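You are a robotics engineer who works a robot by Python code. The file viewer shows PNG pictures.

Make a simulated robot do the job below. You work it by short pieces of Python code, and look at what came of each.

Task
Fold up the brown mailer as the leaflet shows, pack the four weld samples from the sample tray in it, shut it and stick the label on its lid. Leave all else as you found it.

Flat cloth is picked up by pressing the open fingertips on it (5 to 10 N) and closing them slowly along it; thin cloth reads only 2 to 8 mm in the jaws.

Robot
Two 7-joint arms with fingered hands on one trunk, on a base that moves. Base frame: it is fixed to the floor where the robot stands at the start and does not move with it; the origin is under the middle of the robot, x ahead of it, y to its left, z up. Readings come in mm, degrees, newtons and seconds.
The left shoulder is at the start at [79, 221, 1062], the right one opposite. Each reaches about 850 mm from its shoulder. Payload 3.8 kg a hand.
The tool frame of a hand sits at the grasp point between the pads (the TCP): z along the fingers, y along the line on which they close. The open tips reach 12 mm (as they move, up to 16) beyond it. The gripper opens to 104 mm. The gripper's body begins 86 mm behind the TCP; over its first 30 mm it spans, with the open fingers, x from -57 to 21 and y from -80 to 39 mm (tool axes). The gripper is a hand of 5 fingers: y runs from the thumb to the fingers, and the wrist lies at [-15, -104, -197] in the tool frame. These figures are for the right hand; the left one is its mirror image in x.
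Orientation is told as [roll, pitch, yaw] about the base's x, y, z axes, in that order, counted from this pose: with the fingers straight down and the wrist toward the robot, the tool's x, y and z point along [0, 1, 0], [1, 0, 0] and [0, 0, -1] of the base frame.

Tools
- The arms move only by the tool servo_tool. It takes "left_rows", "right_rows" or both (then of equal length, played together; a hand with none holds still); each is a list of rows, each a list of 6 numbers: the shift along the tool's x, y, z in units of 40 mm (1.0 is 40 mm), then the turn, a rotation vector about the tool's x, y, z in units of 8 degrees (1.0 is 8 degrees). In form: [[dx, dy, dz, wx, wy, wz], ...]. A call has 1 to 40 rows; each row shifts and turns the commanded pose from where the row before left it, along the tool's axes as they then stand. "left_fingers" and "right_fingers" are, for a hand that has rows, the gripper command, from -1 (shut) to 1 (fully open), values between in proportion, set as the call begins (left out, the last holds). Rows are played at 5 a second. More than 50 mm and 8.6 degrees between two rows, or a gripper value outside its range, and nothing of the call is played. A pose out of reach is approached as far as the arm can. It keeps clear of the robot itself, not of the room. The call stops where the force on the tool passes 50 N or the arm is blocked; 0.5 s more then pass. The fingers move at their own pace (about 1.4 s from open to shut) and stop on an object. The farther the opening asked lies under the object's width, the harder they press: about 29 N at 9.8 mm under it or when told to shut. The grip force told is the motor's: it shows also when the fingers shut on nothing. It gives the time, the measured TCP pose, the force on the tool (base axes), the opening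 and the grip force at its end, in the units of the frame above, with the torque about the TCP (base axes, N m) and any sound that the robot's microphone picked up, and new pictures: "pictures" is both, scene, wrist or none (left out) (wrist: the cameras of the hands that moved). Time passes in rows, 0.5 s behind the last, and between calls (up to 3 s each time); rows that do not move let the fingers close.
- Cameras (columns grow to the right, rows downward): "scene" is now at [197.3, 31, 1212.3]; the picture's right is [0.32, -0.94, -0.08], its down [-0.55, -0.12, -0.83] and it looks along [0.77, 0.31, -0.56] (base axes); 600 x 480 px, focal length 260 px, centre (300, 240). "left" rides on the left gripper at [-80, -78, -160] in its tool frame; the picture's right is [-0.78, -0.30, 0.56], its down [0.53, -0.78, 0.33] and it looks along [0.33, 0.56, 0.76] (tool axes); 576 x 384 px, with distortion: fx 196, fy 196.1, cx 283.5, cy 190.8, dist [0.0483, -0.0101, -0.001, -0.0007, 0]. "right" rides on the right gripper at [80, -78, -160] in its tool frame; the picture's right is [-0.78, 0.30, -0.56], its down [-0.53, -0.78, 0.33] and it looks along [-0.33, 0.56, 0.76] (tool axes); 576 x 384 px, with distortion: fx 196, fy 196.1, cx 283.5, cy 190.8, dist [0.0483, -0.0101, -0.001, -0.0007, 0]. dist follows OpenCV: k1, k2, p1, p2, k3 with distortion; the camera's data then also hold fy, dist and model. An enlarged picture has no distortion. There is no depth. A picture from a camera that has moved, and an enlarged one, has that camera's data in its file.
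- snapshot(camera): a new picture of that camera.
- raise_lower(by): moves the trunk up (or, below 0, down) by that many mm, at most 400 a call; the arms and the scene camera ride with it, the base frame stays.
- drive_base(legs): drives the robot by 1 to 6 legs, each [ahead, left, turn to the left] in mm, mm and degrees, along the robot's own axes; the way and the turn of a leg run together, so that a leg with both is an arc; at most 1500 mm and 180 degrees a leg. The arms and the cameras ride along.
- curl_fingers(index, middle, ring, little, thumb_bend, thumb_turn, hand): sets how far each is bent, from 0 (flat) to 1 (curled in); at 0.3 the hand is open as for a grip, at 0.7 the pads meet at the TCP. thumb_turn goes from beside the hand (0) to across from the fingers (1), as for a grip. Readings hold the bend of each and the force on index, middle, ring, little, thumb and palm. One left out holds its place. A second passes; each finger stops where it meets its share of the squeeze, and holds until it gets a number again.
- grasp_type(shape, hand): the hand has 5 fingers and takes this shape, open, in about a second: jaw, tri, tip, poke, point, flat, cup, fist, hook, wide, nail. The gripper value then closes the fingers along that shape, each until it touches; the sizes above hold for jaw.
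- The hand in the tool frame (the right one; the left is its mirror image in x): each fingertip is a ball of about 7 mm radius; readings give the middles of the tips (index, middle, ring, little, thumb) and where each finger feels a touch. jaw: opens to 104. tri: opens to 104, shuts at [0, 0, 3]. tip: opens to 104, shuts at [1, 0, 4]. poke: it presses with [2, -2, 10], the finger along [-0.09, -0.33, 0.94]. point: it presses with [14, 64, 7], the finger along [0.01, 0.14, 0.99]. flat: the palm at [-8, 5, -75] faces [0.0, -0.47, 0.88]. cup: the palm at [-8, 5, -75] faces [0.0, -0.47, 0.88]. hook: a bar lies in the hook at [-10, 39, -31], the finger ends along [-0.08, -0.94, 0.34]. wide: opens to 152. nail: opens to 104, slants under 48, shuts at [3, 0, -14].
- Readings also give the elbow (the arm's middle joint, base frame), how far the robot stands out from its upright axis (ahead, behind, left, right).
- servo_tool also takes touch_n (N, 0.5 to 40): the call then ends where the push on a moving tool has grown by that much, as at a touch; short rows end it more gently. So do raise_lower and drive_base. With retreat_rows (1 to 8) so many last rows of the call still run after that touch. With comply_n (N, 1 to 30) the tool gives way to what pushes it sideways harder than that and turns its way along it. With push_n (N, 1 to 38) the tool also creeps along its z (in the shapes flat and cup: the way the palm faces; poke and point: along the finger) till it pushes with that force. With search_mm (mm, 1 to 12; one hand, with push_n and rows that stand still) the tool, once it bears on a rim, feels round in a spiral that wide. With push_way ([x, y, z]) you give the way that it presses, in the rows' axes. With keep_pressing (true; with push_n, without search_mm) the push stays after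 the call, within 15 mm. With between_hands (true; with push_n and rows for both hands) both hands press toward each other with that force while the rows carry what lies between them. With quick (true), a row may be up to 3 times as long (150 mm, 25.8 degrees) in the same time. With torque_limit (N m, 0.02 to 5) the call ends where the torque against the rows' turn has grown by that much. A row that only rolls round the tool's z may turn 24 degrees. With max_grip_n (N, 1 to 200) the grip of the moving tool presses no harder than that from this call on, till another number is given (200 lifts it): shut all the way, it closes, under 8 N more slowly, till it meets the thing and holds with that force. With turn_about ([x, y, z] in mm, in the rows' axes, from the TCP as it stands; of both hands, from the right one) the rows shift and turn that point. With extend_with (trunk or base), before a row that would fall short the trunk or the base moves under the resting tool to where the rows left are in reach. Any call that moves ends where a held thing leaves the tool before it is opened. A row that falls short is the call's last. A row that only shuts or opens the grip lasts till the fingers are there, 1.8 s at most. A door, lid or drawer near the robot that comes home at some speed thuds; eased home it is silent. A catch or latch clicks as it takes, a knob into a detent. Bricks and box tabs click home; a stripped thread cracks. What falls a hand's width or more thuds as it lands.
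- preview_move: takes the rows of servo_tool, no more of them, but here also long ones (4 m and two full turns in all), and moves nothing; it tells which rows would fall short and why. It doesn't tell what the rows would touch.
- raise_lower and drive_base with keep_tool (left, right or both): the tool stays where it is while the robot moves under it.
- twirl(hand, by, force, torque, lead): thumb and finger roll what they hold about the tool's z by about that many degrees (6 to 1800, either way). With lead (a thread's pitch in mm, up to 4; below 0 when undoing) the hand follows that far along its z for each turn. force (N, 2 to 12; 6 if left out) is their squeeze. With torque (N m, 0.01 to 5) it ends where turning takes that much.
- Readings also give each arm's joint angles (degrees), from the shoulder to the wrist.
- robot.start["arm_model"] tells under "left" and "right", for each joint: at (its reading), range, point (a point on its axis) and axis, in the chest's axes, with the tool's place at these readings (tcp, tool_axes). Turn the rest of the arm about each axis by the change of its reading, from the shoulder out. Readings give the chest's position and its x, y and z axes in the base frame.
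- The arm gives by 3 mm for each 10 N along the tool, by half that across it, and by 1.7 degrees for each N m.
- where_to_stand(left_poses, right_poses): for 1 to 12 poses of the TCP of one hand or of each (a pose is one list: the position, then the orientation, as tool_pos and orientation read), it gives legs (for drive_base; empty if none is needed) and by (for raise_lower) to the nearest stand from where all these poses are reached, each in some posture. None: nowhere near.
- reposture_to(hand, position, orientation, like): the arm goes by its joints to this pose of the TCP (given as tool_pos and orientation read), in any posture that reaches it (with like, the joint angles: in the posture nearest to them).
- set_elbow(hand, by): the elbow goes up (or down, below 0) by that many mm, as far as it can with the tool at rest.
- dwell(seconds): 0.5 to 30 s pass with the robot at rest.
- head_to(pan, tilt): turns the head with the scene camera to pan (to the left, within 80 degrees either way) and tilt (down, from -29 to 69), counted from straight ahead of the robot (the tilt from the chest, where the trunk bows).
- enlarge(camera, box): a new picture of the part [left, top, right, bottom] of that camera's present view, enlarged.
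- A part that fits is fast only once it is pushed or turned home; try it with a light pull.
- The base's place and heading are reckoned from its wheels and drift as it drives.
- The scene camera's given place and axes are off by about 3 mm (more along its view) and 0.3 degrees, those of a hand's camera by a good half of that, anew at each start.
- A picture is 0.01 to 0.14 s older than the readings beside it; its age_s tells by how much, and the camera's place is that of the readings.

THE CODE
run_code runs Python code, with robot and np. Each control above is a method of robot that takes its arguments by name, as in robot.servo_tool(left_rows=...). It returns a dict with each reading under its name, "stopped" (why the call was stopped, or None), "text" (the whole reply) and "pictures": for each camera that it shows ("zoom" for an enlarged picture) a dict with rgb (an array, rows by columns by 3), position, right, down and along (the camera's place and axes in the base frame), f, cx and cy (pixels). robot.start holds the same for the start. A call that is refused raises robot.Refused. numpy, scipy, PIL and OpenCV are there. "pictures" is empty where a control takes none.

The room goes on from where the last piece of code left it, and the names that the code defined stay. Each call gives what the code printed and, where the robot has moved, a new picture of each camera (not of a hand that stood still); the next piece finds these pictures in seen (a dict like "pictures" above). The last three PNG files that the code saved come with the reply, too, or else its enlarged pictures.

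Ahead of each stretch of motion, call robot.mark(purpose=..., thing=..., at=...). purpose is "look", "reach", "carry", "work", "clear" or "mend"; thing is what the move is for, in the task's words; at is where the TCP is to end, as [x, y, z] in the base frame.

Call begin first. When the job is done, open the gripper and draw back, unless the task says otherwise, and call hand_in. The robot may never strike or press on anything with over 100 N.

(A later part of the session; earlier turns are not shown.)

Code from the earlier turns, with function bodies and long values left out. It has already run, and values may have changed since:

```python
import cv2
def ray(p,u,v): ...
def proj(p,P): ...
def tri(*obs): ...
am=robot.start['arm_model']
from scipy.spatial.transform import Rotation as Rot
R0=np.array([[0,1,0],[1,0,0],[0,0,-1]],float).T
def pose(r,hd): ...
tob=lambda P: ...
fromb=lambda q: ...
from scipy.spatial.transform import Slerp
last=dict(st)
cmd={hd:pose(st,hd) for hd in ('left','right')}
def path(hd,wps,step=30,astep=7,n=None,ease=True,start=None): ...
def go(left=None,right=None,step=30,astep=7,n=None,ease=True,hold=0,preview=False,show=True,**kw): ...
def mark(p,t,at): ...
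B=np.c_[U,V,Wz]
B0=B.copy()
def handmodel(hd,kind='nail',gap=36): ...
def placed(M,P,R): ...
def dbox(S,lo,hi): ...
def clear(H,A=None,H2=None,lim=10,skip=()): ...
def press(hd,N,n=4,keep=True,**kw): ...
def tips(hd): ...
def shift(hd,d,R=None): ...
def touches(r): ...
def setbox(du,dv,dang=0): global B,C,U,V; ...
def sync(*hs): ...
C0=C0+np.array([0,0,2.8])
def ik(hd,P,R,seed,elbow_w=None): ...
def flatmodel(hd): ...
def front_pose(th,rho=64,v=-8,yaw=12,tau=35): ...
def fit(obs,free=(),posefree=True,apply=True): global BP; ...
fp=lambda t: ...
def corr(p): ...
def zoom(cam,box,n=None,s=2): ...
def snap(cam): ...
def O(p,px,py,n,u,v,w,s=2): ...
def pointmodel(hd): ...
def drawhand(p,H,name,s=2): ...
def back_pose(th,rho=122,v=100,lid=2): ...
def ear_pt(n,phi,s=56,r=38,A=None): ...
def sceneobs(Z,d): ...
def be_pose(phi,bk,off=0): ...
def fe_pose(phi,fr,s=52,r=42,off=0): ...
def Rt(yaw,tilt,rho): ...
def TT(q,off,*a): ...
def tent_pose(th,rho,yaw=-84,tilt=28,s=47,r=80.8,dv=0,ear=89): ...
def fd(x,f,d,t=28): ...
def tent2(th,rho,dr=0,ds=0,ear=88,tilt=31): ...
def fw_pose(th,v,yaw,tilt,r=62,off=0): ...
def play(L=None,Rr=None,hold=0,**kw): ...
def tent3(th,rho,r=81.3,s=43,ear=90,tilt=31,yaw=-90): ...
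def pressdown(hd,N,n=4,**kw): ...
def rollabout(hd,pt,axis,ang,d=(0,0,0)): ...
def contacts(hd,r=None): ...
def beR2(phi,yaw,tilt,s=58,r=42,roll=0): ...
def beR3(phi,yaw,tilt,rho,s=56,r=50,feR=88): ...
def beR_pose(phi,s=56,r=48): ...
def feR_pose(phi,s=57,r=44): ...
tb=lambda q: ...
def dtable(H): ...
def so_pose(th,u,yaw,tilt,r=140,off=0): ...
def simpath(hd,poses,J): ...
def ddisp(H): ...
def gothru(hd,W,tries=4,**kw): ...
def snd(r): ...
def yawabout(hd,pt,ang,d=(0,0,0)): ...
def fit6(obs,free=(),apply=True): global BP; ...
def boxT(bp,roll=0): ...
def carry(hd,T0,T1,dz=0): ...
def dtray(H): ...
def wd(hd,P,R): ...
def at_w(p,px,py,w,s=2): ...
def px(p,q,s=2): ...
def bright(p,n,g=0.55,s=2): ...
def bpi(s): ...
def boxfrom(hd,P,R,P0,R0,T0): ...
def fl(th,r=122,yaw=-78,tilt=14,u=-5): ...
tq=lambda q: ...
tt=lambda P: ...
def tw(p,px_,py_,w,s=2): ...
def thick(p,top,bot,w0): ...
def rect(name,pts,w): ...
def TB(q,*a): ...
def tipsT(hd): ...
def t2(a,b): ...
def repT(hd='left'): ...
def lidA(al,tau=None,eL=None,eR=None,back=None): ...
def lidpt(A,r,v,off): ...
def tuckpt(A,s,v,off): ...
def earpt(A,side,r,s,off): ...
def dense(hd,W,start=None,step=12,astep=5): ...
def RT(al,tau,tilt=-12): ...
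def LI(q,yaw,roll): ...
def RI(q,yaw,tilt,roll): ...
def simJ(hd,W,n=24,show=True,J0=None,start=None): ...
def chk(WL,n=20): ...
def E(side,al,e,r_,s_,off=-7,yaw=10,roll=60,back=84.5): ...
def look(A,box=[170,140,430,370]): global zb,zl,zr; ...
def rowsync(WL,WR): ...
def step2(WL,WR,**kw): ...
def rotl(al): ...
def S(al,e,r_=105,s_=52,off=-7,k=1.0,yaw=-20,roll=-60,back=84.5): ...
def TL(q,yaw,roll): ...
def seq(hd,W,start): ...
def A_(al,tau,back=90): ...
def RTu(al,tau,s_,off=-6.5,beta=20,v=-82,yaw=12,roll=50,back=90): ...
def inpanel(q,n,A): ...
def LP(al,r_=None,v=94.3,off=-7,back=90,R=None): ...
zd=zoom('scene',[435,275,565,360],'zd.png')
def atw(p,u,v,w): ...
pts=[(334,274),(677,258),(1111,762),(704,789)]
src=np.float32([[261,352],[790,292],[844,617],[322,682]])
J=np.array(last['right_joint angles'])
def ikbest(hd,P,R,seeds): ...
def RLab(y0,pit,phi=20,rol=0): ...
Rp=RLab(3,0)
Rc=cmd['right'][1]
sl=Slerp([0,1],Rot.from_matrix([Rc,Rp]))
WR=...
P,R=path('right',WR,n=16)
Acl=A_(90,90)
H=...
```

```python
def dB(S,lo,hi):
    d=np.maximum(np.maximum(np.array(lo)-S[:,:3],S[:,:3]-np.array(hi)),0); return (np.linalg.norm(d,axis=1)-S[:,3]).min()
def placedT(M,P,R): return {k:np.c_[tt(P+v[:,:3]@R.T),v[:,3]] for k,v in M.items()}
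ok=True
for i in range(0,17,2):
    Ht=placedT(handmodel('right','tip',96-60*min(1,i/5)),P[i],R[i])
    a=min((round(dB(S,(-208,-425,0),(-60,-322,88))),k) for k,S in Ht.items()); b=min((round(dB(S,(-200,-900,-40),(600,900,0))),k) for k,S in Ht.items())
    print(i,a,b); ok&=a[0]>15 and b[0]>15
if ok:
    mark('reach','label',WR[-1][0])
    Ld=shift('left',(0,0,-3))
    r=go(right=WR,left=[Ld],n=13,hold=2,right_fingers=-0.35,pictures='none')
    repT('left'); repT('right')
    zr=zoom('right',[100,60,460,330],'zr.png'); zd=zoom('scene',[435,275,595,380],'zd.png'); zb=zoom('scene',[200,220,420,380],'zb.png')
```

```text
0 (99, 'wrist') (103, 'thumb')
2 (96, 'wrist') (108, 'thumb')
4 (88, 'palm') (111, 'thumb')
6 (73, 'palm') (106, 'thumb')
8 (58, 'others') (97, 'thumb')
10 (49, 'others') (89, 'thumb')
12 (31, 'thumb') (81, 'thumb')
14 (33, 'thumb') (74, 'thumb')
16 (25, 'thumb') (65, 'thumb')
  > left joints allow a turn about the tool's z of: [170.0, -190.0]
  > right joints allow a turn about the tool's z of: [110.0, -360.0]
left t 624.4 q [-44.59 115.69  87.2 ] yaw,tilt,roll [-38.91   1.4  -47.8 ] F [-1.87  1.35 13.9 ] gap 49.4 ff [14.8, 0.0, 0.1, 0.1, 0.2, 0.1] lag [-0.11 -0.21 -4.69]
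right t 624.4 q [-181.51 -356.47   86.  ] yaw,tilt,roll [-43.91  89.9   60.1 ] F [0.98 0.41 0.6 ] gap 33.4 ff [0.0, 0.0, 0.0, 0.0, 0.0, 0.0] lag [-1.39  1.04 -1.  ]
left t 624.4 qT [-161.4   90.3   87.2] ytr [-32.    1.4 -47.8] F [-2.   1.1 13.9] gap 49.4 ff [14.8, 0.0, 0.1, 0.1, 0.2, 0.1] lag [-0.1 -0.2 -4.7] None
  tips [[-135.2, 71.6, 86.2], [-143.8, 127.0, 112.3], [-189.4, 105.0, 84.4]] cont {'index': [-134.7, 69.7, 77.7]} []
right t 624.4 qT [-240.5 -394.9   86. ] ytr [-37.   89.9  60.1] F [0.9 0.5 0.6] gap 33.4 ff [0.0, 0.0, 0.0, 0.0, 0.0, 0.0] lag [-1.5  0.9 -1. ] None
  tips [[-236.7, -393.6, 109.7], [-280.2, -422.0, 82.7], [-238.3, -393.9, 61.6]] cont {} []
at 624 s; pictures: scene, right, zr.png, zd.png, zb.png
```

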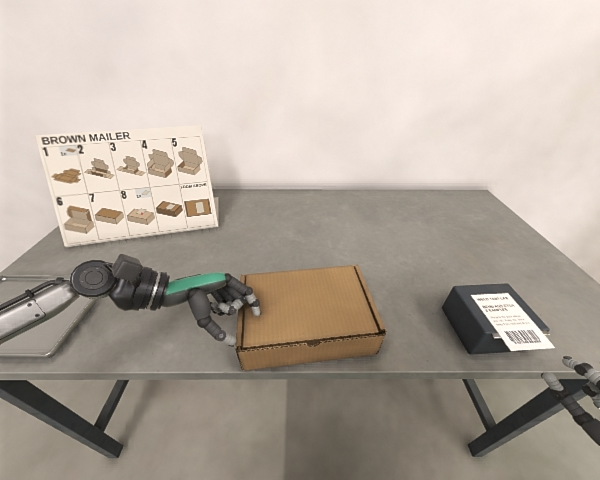

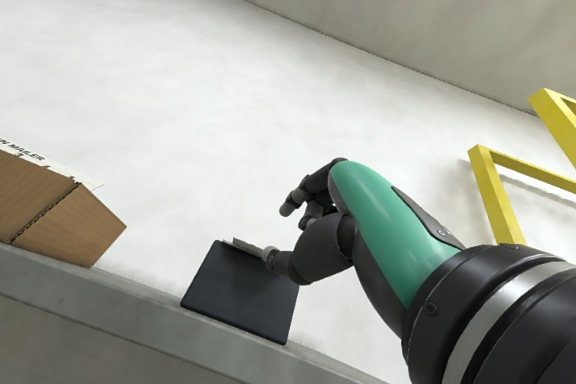

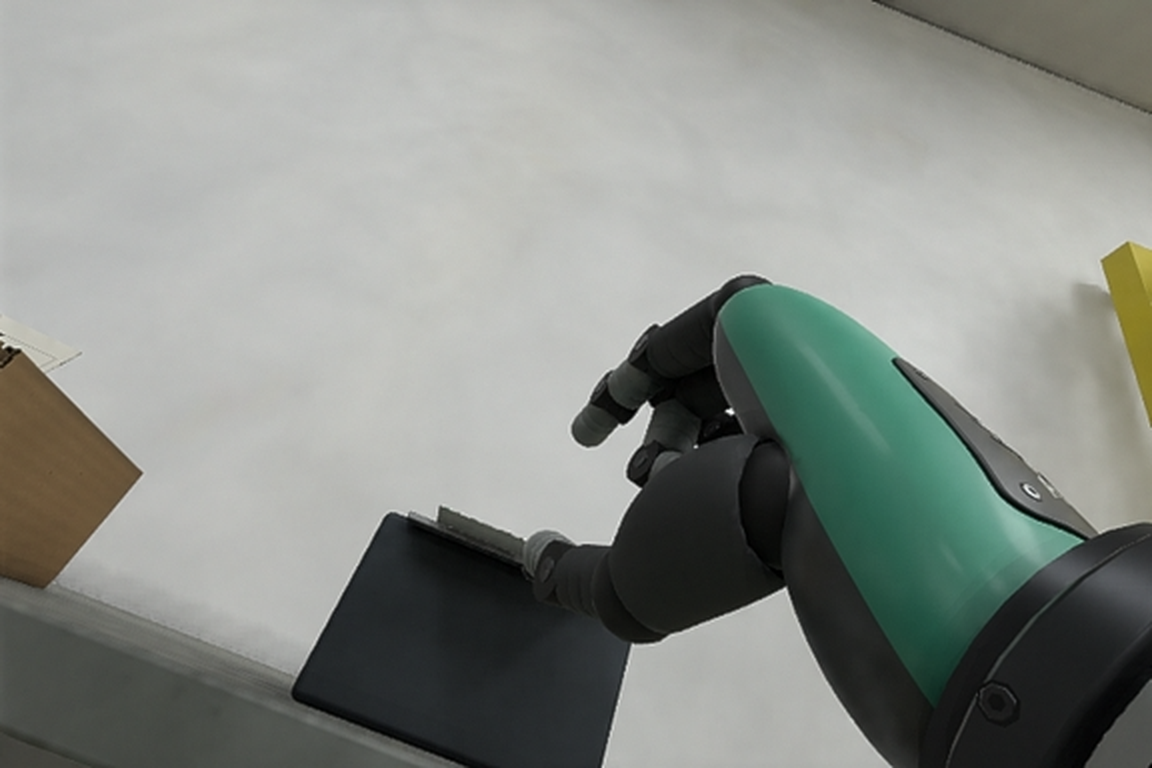

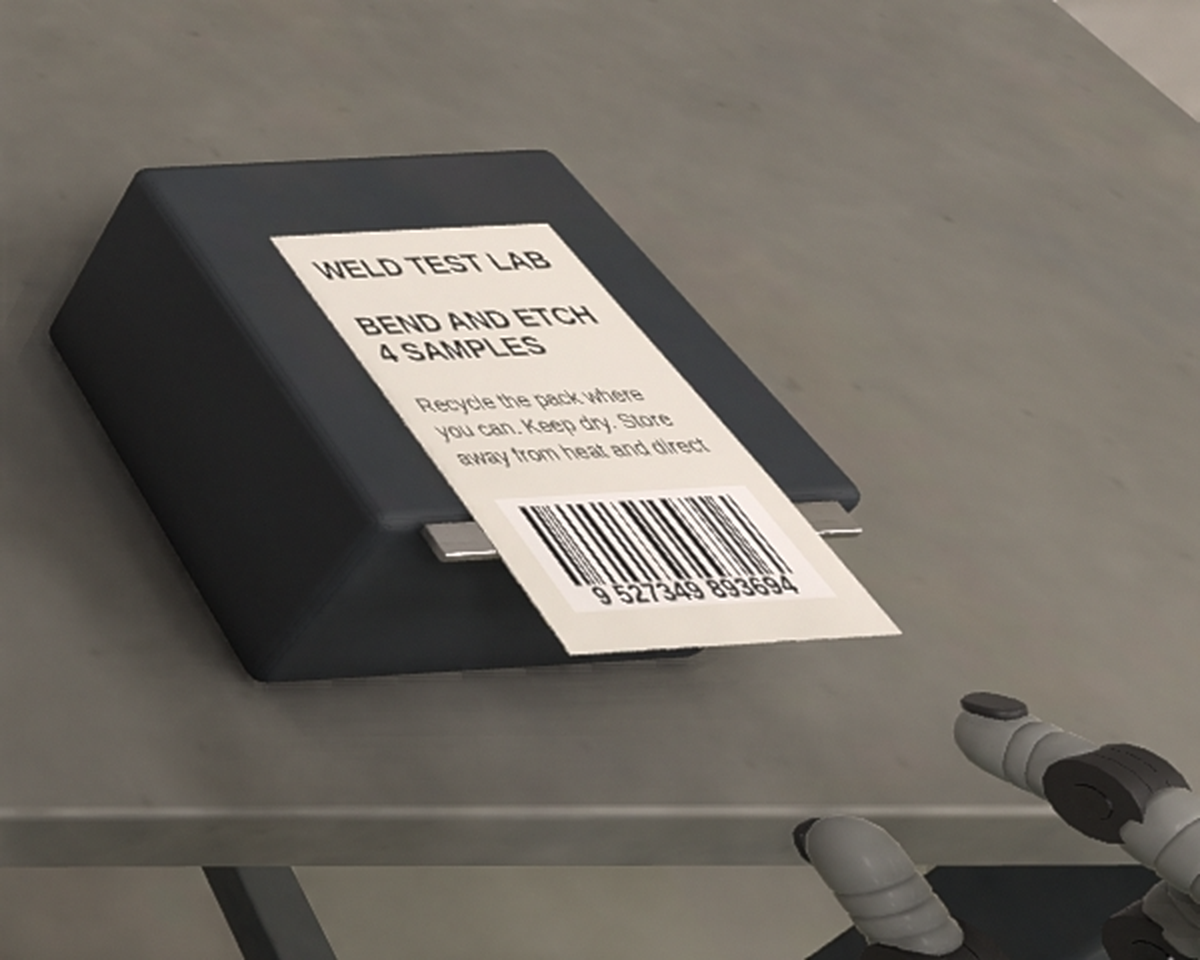

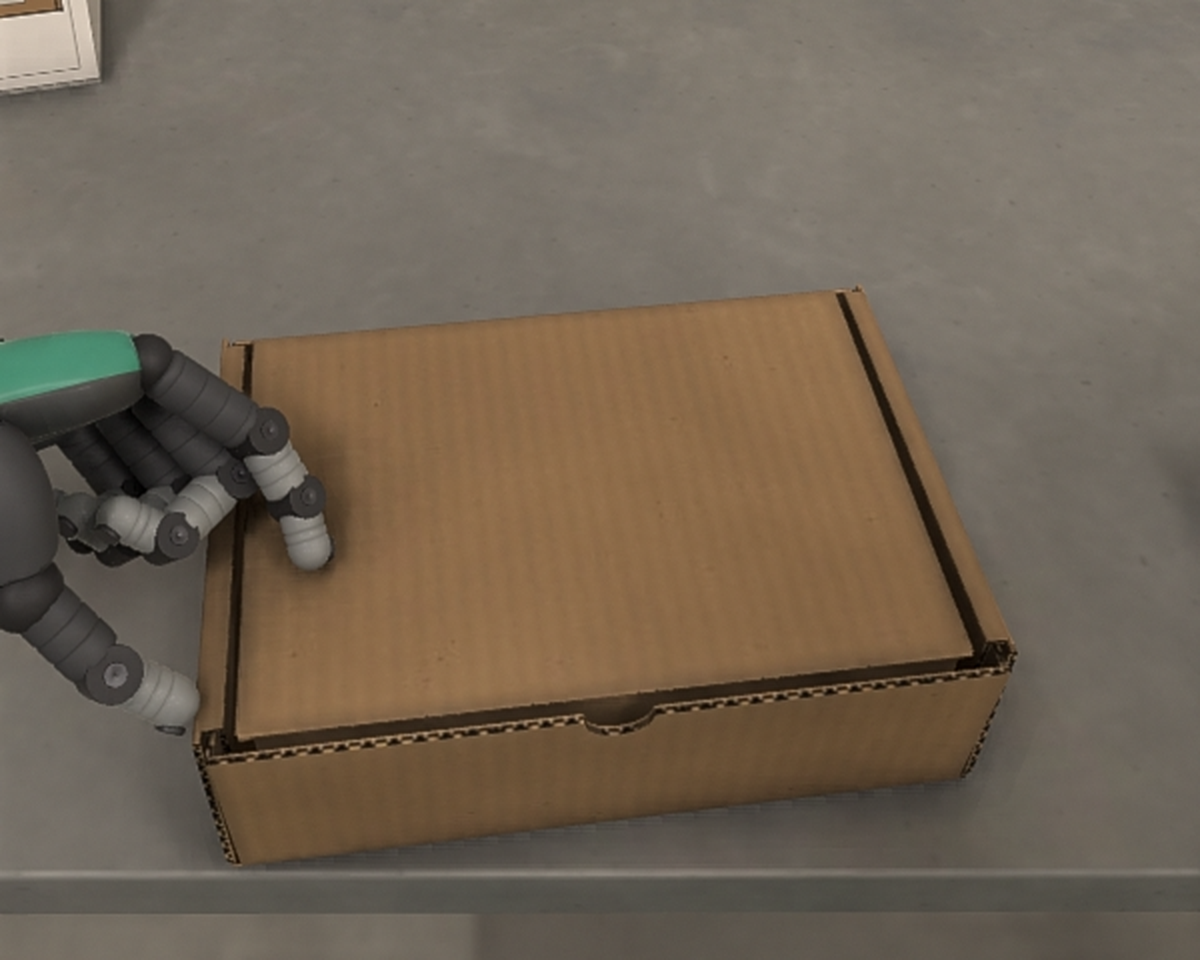

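```python
X,e=tri((zd,568/2,654/2),(zr,441/2,506/2)); print(tt(X),e)
X,e=tri((zd,443/2,560/2),(zr,408/2,513/2)); print('bar',tt(X),e)
p,R=pose(last,'right'); tp=p+np.array(last['right_fingertips'])@R.T
print(proj(zd,tp[[0,4]])*2, proj(zr,tp[[0,4]])*2)
pts=[(271,237),(549,223),(902,633),(568,654)]
for w in (82,84,86,88):
    Q=np.array([atw(zd,*p,w) for p in pts]); print(w,Q.round(1).tolist(),[round(float(np.linalg.norm(Q[i]-Q[(i+1)%4])),1) for i in range(4)])
zr2=zoom('right',[200,215,300,285],'zr2.png')
```

```text
[-198.97 -352.56   71.85] [1.5, 1.5]
bar [-176.32 -338.56   71.13] [1.3, 1.3]
[[1019.68  739.94]
 [ 874.12  861.36]] [[587.06 420.88]
 [544.6  544.46]]
82 [[-93.4, -336.5, 82.0], [-89.0, -410.6, 82.0], [-200.3, -416.3, 82.0], [-204.7, -342.0, 82.0]] [74.2, 111.4, 74.4, 111.5]
84 [[-95.0, -334.9, 84.0], [-90.7, -408.5, 84.0], [-201.4, -414.2, 84.0], [-205.8, -340.3, 84.0]] [73.8, 110.8, 74.0, 110.9]
86 [[-96.6, -333.2, 86.0], [-92.3, -406.5, 86.0], [-202.5, -412.1, 86.0], [-206.9, -338.6, 86.0]] [73.4, 110.3, 73.7, 110.4]
88 [[-98.2, -331.5, 88.0], [-94.0, -404.5, 88.0], [-203.5, -410.1, 88.0], [-207.9, -336.9, 88.0]] [73.1, 109.7, 73.3, 109.8]
at 624 s; pictures: zr2.png
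```

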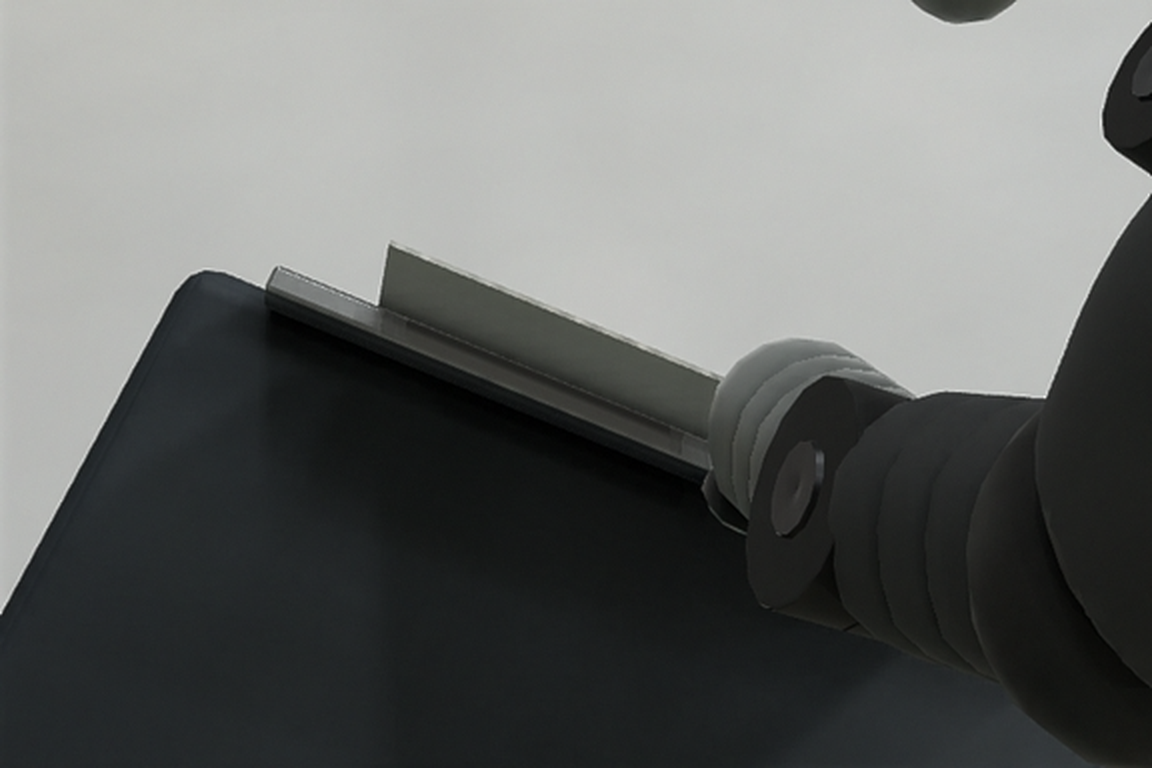

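```python
for dx,dy in ((0,0),(34,6)):
    X,e=tri((zd,(568+dx)/2,(654+dy)/2),(zr2,391/2,242/2)); print(tt(X),e)
    w=tt(X)[2]
    Q=np.array([atw(zd,p[0]+dx,p[1]+dy,w) for p in pts]); print(Q.round(1).tolist(),[round(float(np.linalg.norm(Q[i]-Q[(i+1)%4])),1) for i in range(4)])
    X,e=tri((zd,(443+dx)/2,(560+dy)/2),(zr2,276/2,268/2)); print('bar',tt(X),e)
    X,e=tri((zd,(256+dx)/2,(681+dy)/2),(zr,293/2,697/2)); print('disp foot',tt(X),e)
    print('edge',atw(zr2,720,379,w),atw(zr2,391,242,w),atw(zr2,381,306,w))
print(tt(zr2['position']))
```

```text
[-199.21 -352.04   72.23] [1.4, 1.4]
[[-85.4, -344.6, 72.2], [-81.0, -420.5, 72.2], [-195.0, -426.4, 72.2], [-199.6, -350.2, 72.2]] [76.0, 114.1, 76.3, 114.3]
bar [-176.53 -338.6    71.71] [1.7, 1.7]
disp foot [-167.   -330.15   -1.08] [1.2, 1.2]
edge [-198.95 -388.89   72.23] [-202.19 -353.51   72.23] [-179.32 -352.37   72.23]
[-201.72 -354.36   73.15] [1.2, 1.2]
[[-88.2, -351.7, 73.2], [-83.8, -427.3, 73.2], [-196.9, -431.8, 73.2], [-201.4, -355.9, 73.2]] [75.7, 113.2, 75.9, 113.3]
bar [-179.45 -341.2    72.62] [1.0, 1.0]
disp foot [-170.97 -333.26    0.82] [1.7, 1.7]
edge [-195.81 -388.97   73.15] [-199.1  -353.08   73.15] [-175.9  -351.93   73.15]
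[-418.7  -383.43    7.8 ]
at 624 s; pictures: none, as the robot has not moved
```

```python
JL=np.array(last['left_joint angles'])
for yaw,tilt,rho in ((-90,0,0),(-75,0,0),(-75,0,-15),(-90,0,15),(-90,0,-15),(-60,0,-20),(-90,15,0)):
    R=Rt(yaw,tilt,rho)
    print(yaw,tilt,rho,(B.T@R)[:,2],[ (wd('left',fromb(q),R),ikbest('left',fromb(q),R,[JL])) for q in ((40,-24,92),(-45,-24,92))])
print(am['left']['range'])
```

```text
-90 0 0 [ 0.  0. -1.] [(487, [(np.float64(0.0), [74.0, 25.0, -64.0, 88.0, 84.0, -70.0, -29.0], [-118.0, 354.0, 228.0], 45)]), (412, [(np.float64(0.0), [69.0, 31.0, -65.0, 108.0, 77.0, -69.0, -14.0], [-134.0, 384.0, 213.0], 36)])]
-75 0 0 [ 0.  0. -1.] [(462, [(np.float64(0.0), [73.0, 28.0, -65.0, 95.0, 73.0, -67.0, -8.0], [-122.0, 367.0, 225.0], 48)]), (388, [(np.float64(0.0), [67.0, 32.0, -65.0, 114.0, 65.0, -70.0, 5.0], [-139.0, 389.0, 207.0], 30)])]
-75 0 -15 [-0.25 -0.07 -0.97] [(502, [(np.float64(0.0), [72.0, 25.0, -62.0, 84.0, 88.0, -70.0, -14.0], [-119.0, 353.0, 223.0], 45)]), (425, [(np.float64(0.0), [67.0, 32.0, -63.0, 105.0, 81.0, -68.0, 0.0], [-139.0, 388.0, 206.0], 39)])]
-90 0 15 [ 0.26  0.   -0.97] [(441, [(np.float64(0.0), [72.0, 30.0, -66.0, 101.0, 68.0, -64.0, -24.0], [-126.0, 376.0, 223.0], 43)]), (369, [(np.float64(0.0), [67.0, 33.0, -67.0, 119.0, 59.0, -67.0, -10.0], [-141.0, 394.0, 206.0], 25)])]
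-90 0 -15 [-0.26 -0.   -0.97] [(533, [(np.float64(0.0), [75.0, 19.0, -62.0, 73.0, 95.0, -78.0, -32.0], [-111.0, 324.0, 230.0], 37)]), (457, [(np.float64(0.0), [69.0, 27.0, -63.0, 97.0, 91.0, -74.0, -18.0], [-129.0, 366.0, 210.0], 41)])]
-60 0 -20 [-0.3  -0.17 -0.94] [(481, [(np.float64(0.0), [70.0, 28.0, -61.0, 90.0, 82.0, -65.0, 4.0], [-129.0, 372.0, 214.0], 50)]), (404, [(np.float64(0.0), [63.0, 34.0, -61.0, 110.0, 74.0, -65.0, 18.0], [-151.0, 402.0, 195.0], 34)])]
-90 15 0 [ 0.   -0.26 -0.97] [(473, [(np.float64(0.0), [64.0, 31.0, -57.0, 92.0, 90.0, -60.0, -38.0], [-143.0, 385.0, 197.0], 52)]), (395, [(np.float64(0.0), [59.0, 38.0, -59.0, 112.0, 82.0, -56.0, -24.0], [-167.0, 420.0, 186.0], 32)])]
[[-66.0, 170.0], [-23.0, 147.0], [-147.0, 147.0], [2.0, 144.0], [-164.0, 164.0], [-115.0, 115.0], [-172.0, 172.0]]
at 624 s; pictures: none, as the robot has not moved
```

```python
RLp=Rt(-80,0,-10)
sl=Slerp([0,1],Rot.from_matrix([cmd['left'][1],RLp]))
WL=[shift('left',(0,0,6)),shift('left',(0,0,24)),(fromb((-10,95,135)),sl(0.5).as_matrix()),(fromb((30,65,135)),RLp)]
off=np.array([-1.0,0.6,-0.7])
G=np.array([-192,-393.5,72.5])
WR=[(tq((-228,-394,73)),Rp),(tq(G+off),Rp)]
go(left=WL,right=WR,n=12,preview=True)
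P,R=path('left',WL,n=12)
for i in range(0,13,2):
    H=placed(handmodel('left','tip',47),P[i],R[i]); print(i,tob(P[i]).round(),[c for c in clear(H,Acl,lim=12) if c[2] not in('dispenser','table')][:3])
mark('reach','label',tq(G))
r=go(left=WL,right=WR,n=12,hold=1,pictures='none'); repT('right'); repT('left')
zr=zoom('right',[200,170,350,290],'zr.png'); zd=zoom('scene',[435,275,595,380],'zd.png'); zb=zoom('scene',[200,220,420,380],'zb.png')
```

```text
12 rows: every row is in reach
left fingertips at the last pose, as now bent (base frame): [[606.0, 354.0, 930.0], [604.0, 393.0, 978.0], [618.0, 404.0, 983.0], [628.0, 411.0, 988.0], [576.0, 410.0, 930.0]]
right fingertips at the last pose, as now bent (base frame): [[573.0, -71.0, 895.0], [535.0, -108.0, 867.0], [537.0, -126.0, 864.0], [538.0, -138.0, 863.0], [572.0, -72.0, 846.0]]
0 [-45. 115.  83.] [(-7, 'index', 'lid'), (0, 'thumb', 'soL'), (0, 'thumb', 'srL')]
2 [-41. 113. 109.] []
4 [-27. 105. 121.] []
6 [-14.  97. 132.] []
8 [  2.  86. 135.] []
10 [ 18.  74. 135.] []
12 [ 30.  65. 135.] []
  > left joints allow a turn about the tool's z of: [130.0, -210.0]
  > right joints allow a turn about the tool's z of: [100.0, -360.0]
left t 628.0 q [ 28.72  66.2  134.  ] yaw,tilt,roll [-79.81  -0.2   -9.8 ] F [0.63 0.32 0.1 ] gap 49.7 ff [0.0, 0.1, 0.0, 0.1, 0.1, 0.1] lag [ 1.28 -1.2   1.  ]
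right t 628.0 q [-135.26 -359.9    72.2 ] yaw,tilt,roll [-14.91  89.8   30.7 ] F [ 0.7  -0.12  0.1 ] gap 33.4 ff [0.0, 0.1, 0.0, 0.1, 0.0, 0.0] lag [ 1.14 -0.34 -0.4 ]
right t 628.0 qT [-194.2 -392.7   72.2] ytr [-8.  89.8 30.7] F [ 0.7 -0.   0.1] gap 33.4 ff [0.0, 0.1, 0.0, 0.1, 0.0, 0.0] lag [ 1.2 -0.2 -0.4] None
  tips [[-190.3, -391.4, 95.9], [-234.1, -419.6, 69.0], [-192.0, -391.8, 47.8]] cont {} []
left t 628.0 qT [-82.7  50.  134. ] ytr [-72.9  -0.2  -9.8] F [0.6 0.4 0.1] gap 49.7 ff [0.0, 0.1, 0.0, 0.1, 0.1, 0.1] lag [ 1.4 -1.   1. ] None
  tips [[-73.9, 18.7, 129.8], [-68.1, 58.4, 178.8], [-92.5, 80.1, 131.1]] cont {} []
at 628 s; pictures: scene, right, left, zr.png, zd.png, zb.png
```

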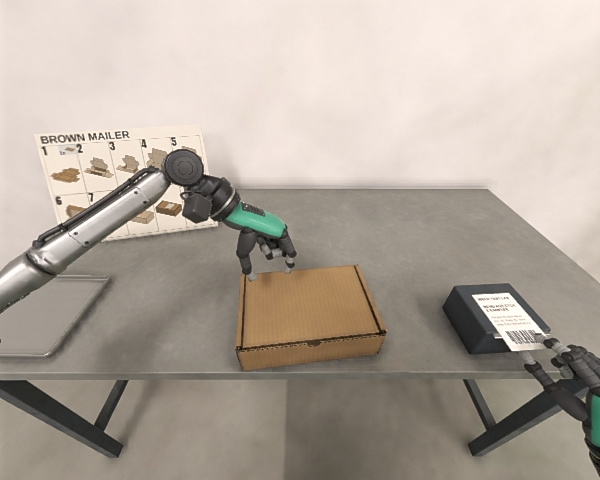

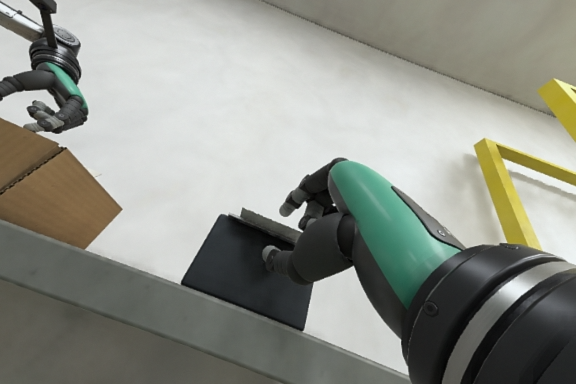

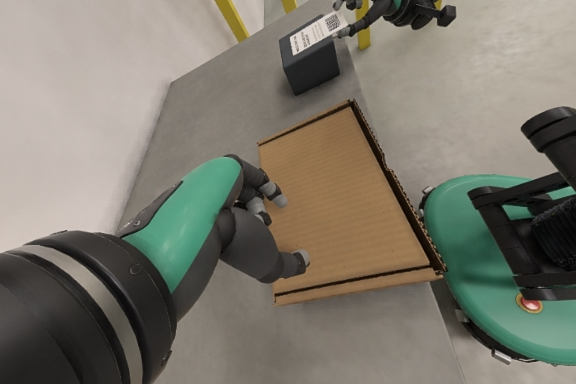

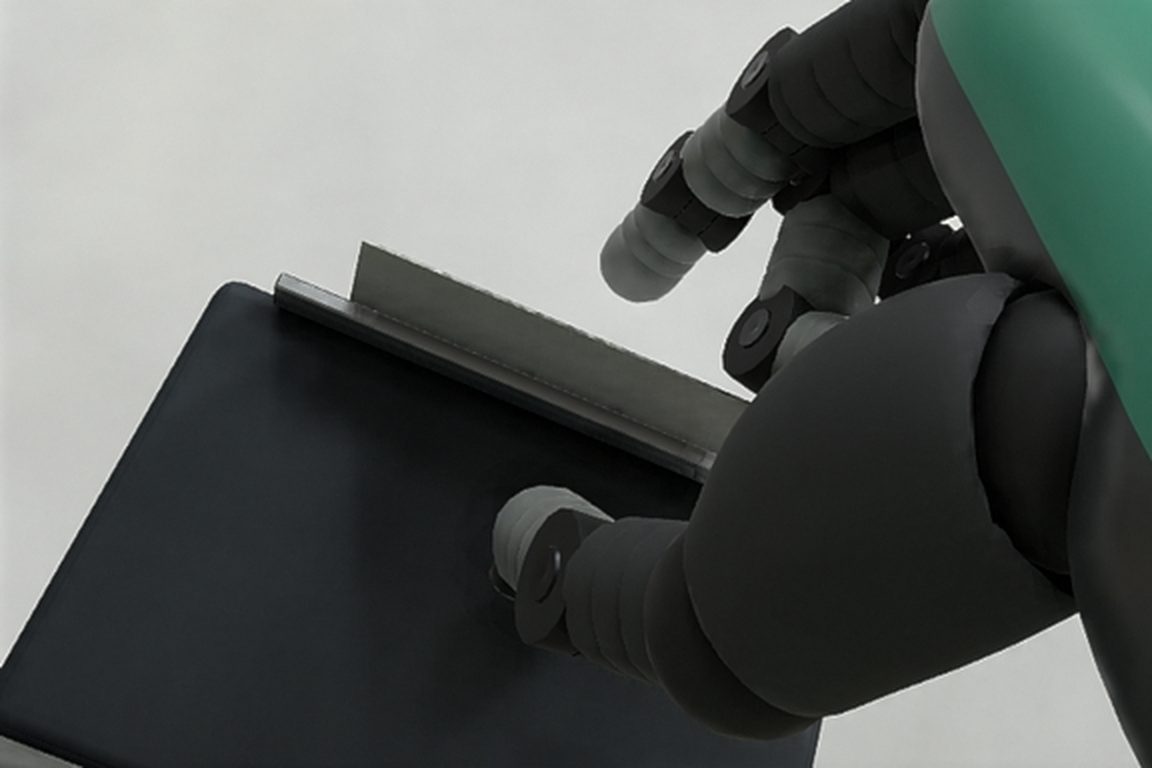

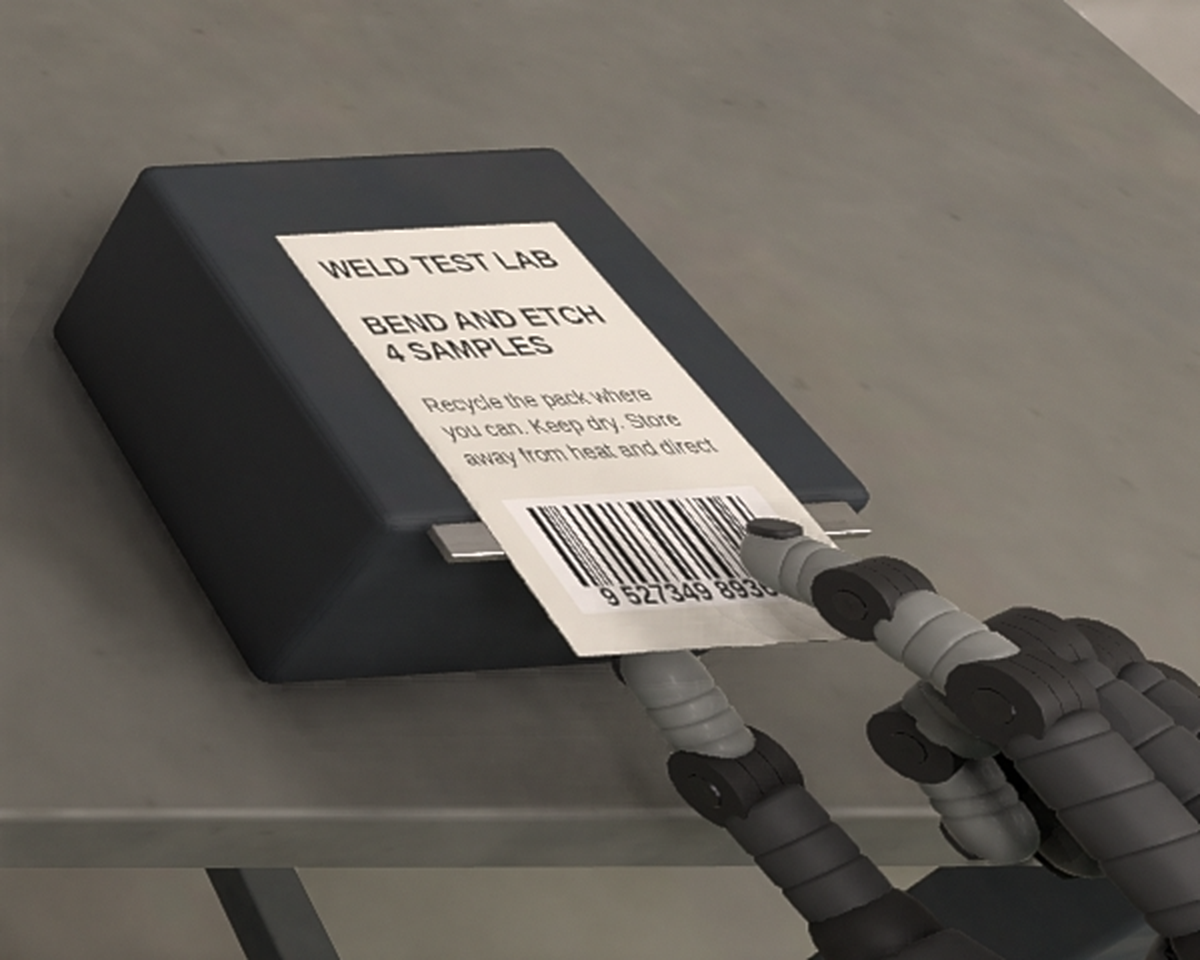

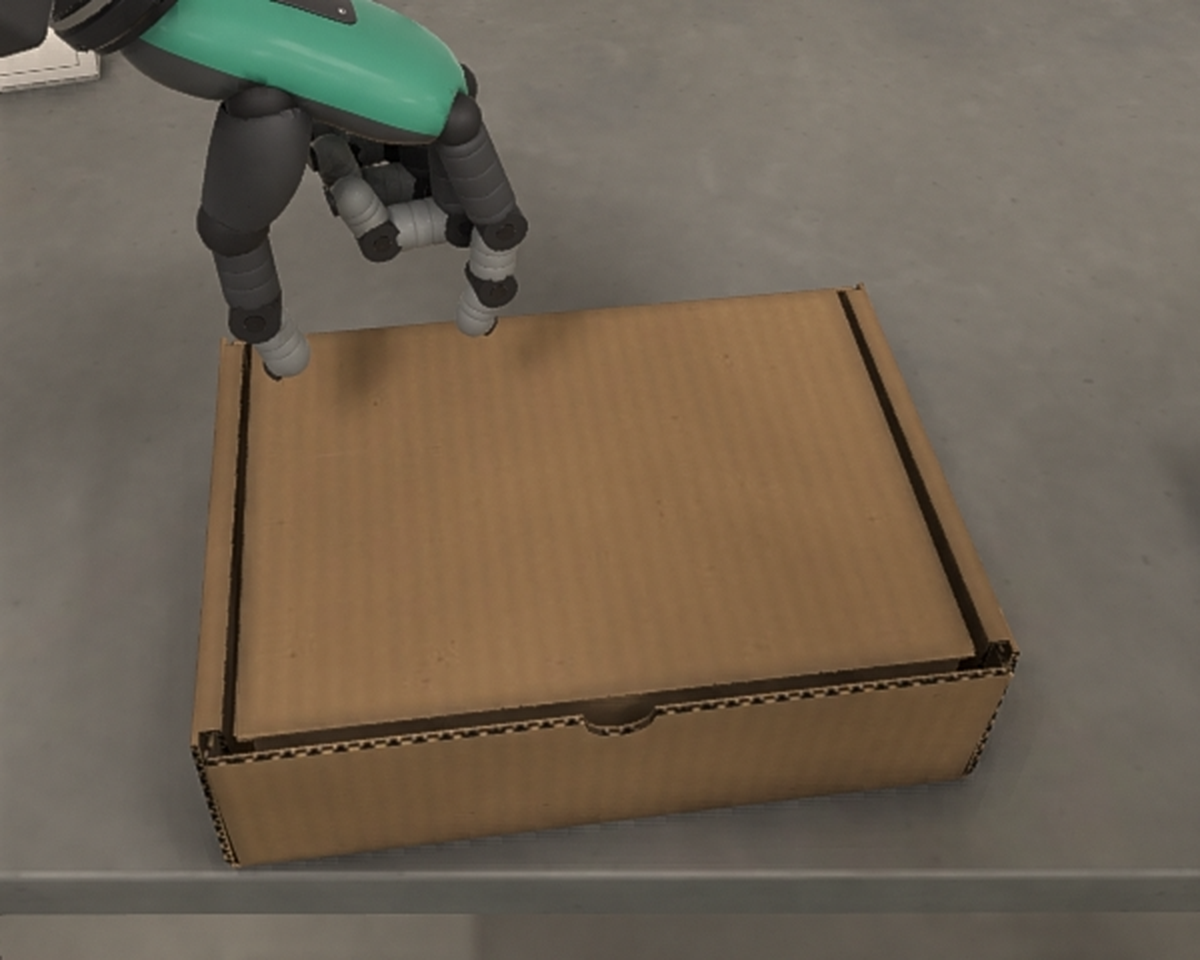

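```python
X,e=tri((zr,363/2,242/2),(zr2,391/2,242/2),(zd,(580+34)/2,(656+6)/2)); print(tt(X),e)
p,R=pose(last,'right'); tp=p+np.array(last['right_fingertips'])@R.T
print(proj(zd,tp[[0,4]])*2, proj(zr,tp[[0,4]])*2)
for w in (71,72.5,74): print(w,atw(zr,363,242,w),atw(zr,750,402,w),atw(zr,352,301,w))
zl=zoom('left',[280,0,400,80],'zl.png')
```

```text
[-201.87 -354.35   73.03] [0.7, 1.1, 1.9]
[[799.49 556.28]
 [682.38 677.91]] [[632.74 238.63]
 [537.91 512.33]]
71 [-205.1  -354.36   71.  ] [-201.92 -415.08   71.  ] [-183.1  -353.34   71.  ]
72.5 [-201.85 -353.82   72.5 ] [-198.61 -415.72   72.5 ] [-179.42 -352.78   72.5 ]
74 [-198.6  -353.28   74.  ] [-195.29 -416.37   74.  ] [-175.74 -352.22   74.  ]
at 628 s; pictures: zl.png
```

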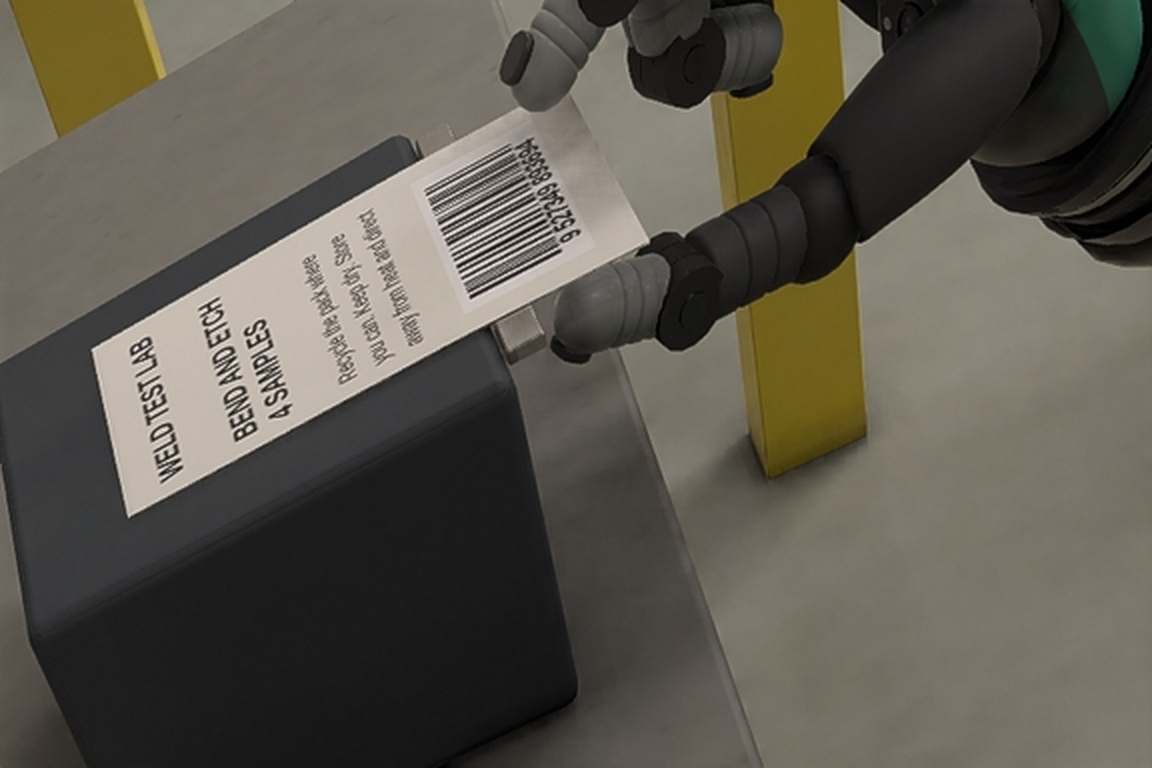

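```python
mark('reach','label',tq((-192.5,-393,74)))
tgt=(cmd['right'][0]+B0@np.array([1.5,-0.3,1.8]),Rp)
r=go(right=[tgt],n=1,hold=4,right_fingers=-1,max_grip_n=14,pictures='none'); repT('right'); print(last['right_gripper_force'],last['right_fingertips'],last['right_touch'])
zr=zoom('right',[200,170,350,290],'zr.png'); zd=zoom('scene',[435,275,595,380],'zd.png'); zl=zoom('left',[280,0,400,80],'zl.png')
```

```text
> right joints allow a turn about the tool's z of: [100.0, -360.0]
right t 629.5 q [-133.39 -361.25   73.5 ] yaw,tilt,roll [-25.01  89.9   41.  ] F [-0.06  0.13  1.5 ] gap 0.0 ff [1.6, 0.0, 0.1, 0.0, 0.3, 0.1] lag [0.72 0.54 0.1 ]
right t 629.5 qT [-192.1 -393.8   73.5] ytr [-18.1  89.9  41. ] F [-0.1  0.1  1.5] gap 0.0 ff [1.6, 0.0, 0.1, 0.0, 0.3, 0.1] lag [0.6 0.6 0.1] None
  tips [[-188.0, -391.0, 80.8], [-232.0, -420.8, 70.3], [-189.8, -392.9, 67.4]] cont {'index': [-188.6, -390.8, 75.1], 'thumb': [-189.3, -392.7, 75.7]} []
7.7 [[1.0, 7.3, 4.9], [-9.4, -3.3, -47.2], [-24.9, -6.6, -56.1], [-36.3, -7.9, -62.2], [-0.1, -6.1, 2.5]] [[1.4, 1.6, 4.5], None, None, None, [-0.1, 2.2, 3.1]]
at 629 s; pictures: scene, right, zr.png, zd.png, zl.png
```

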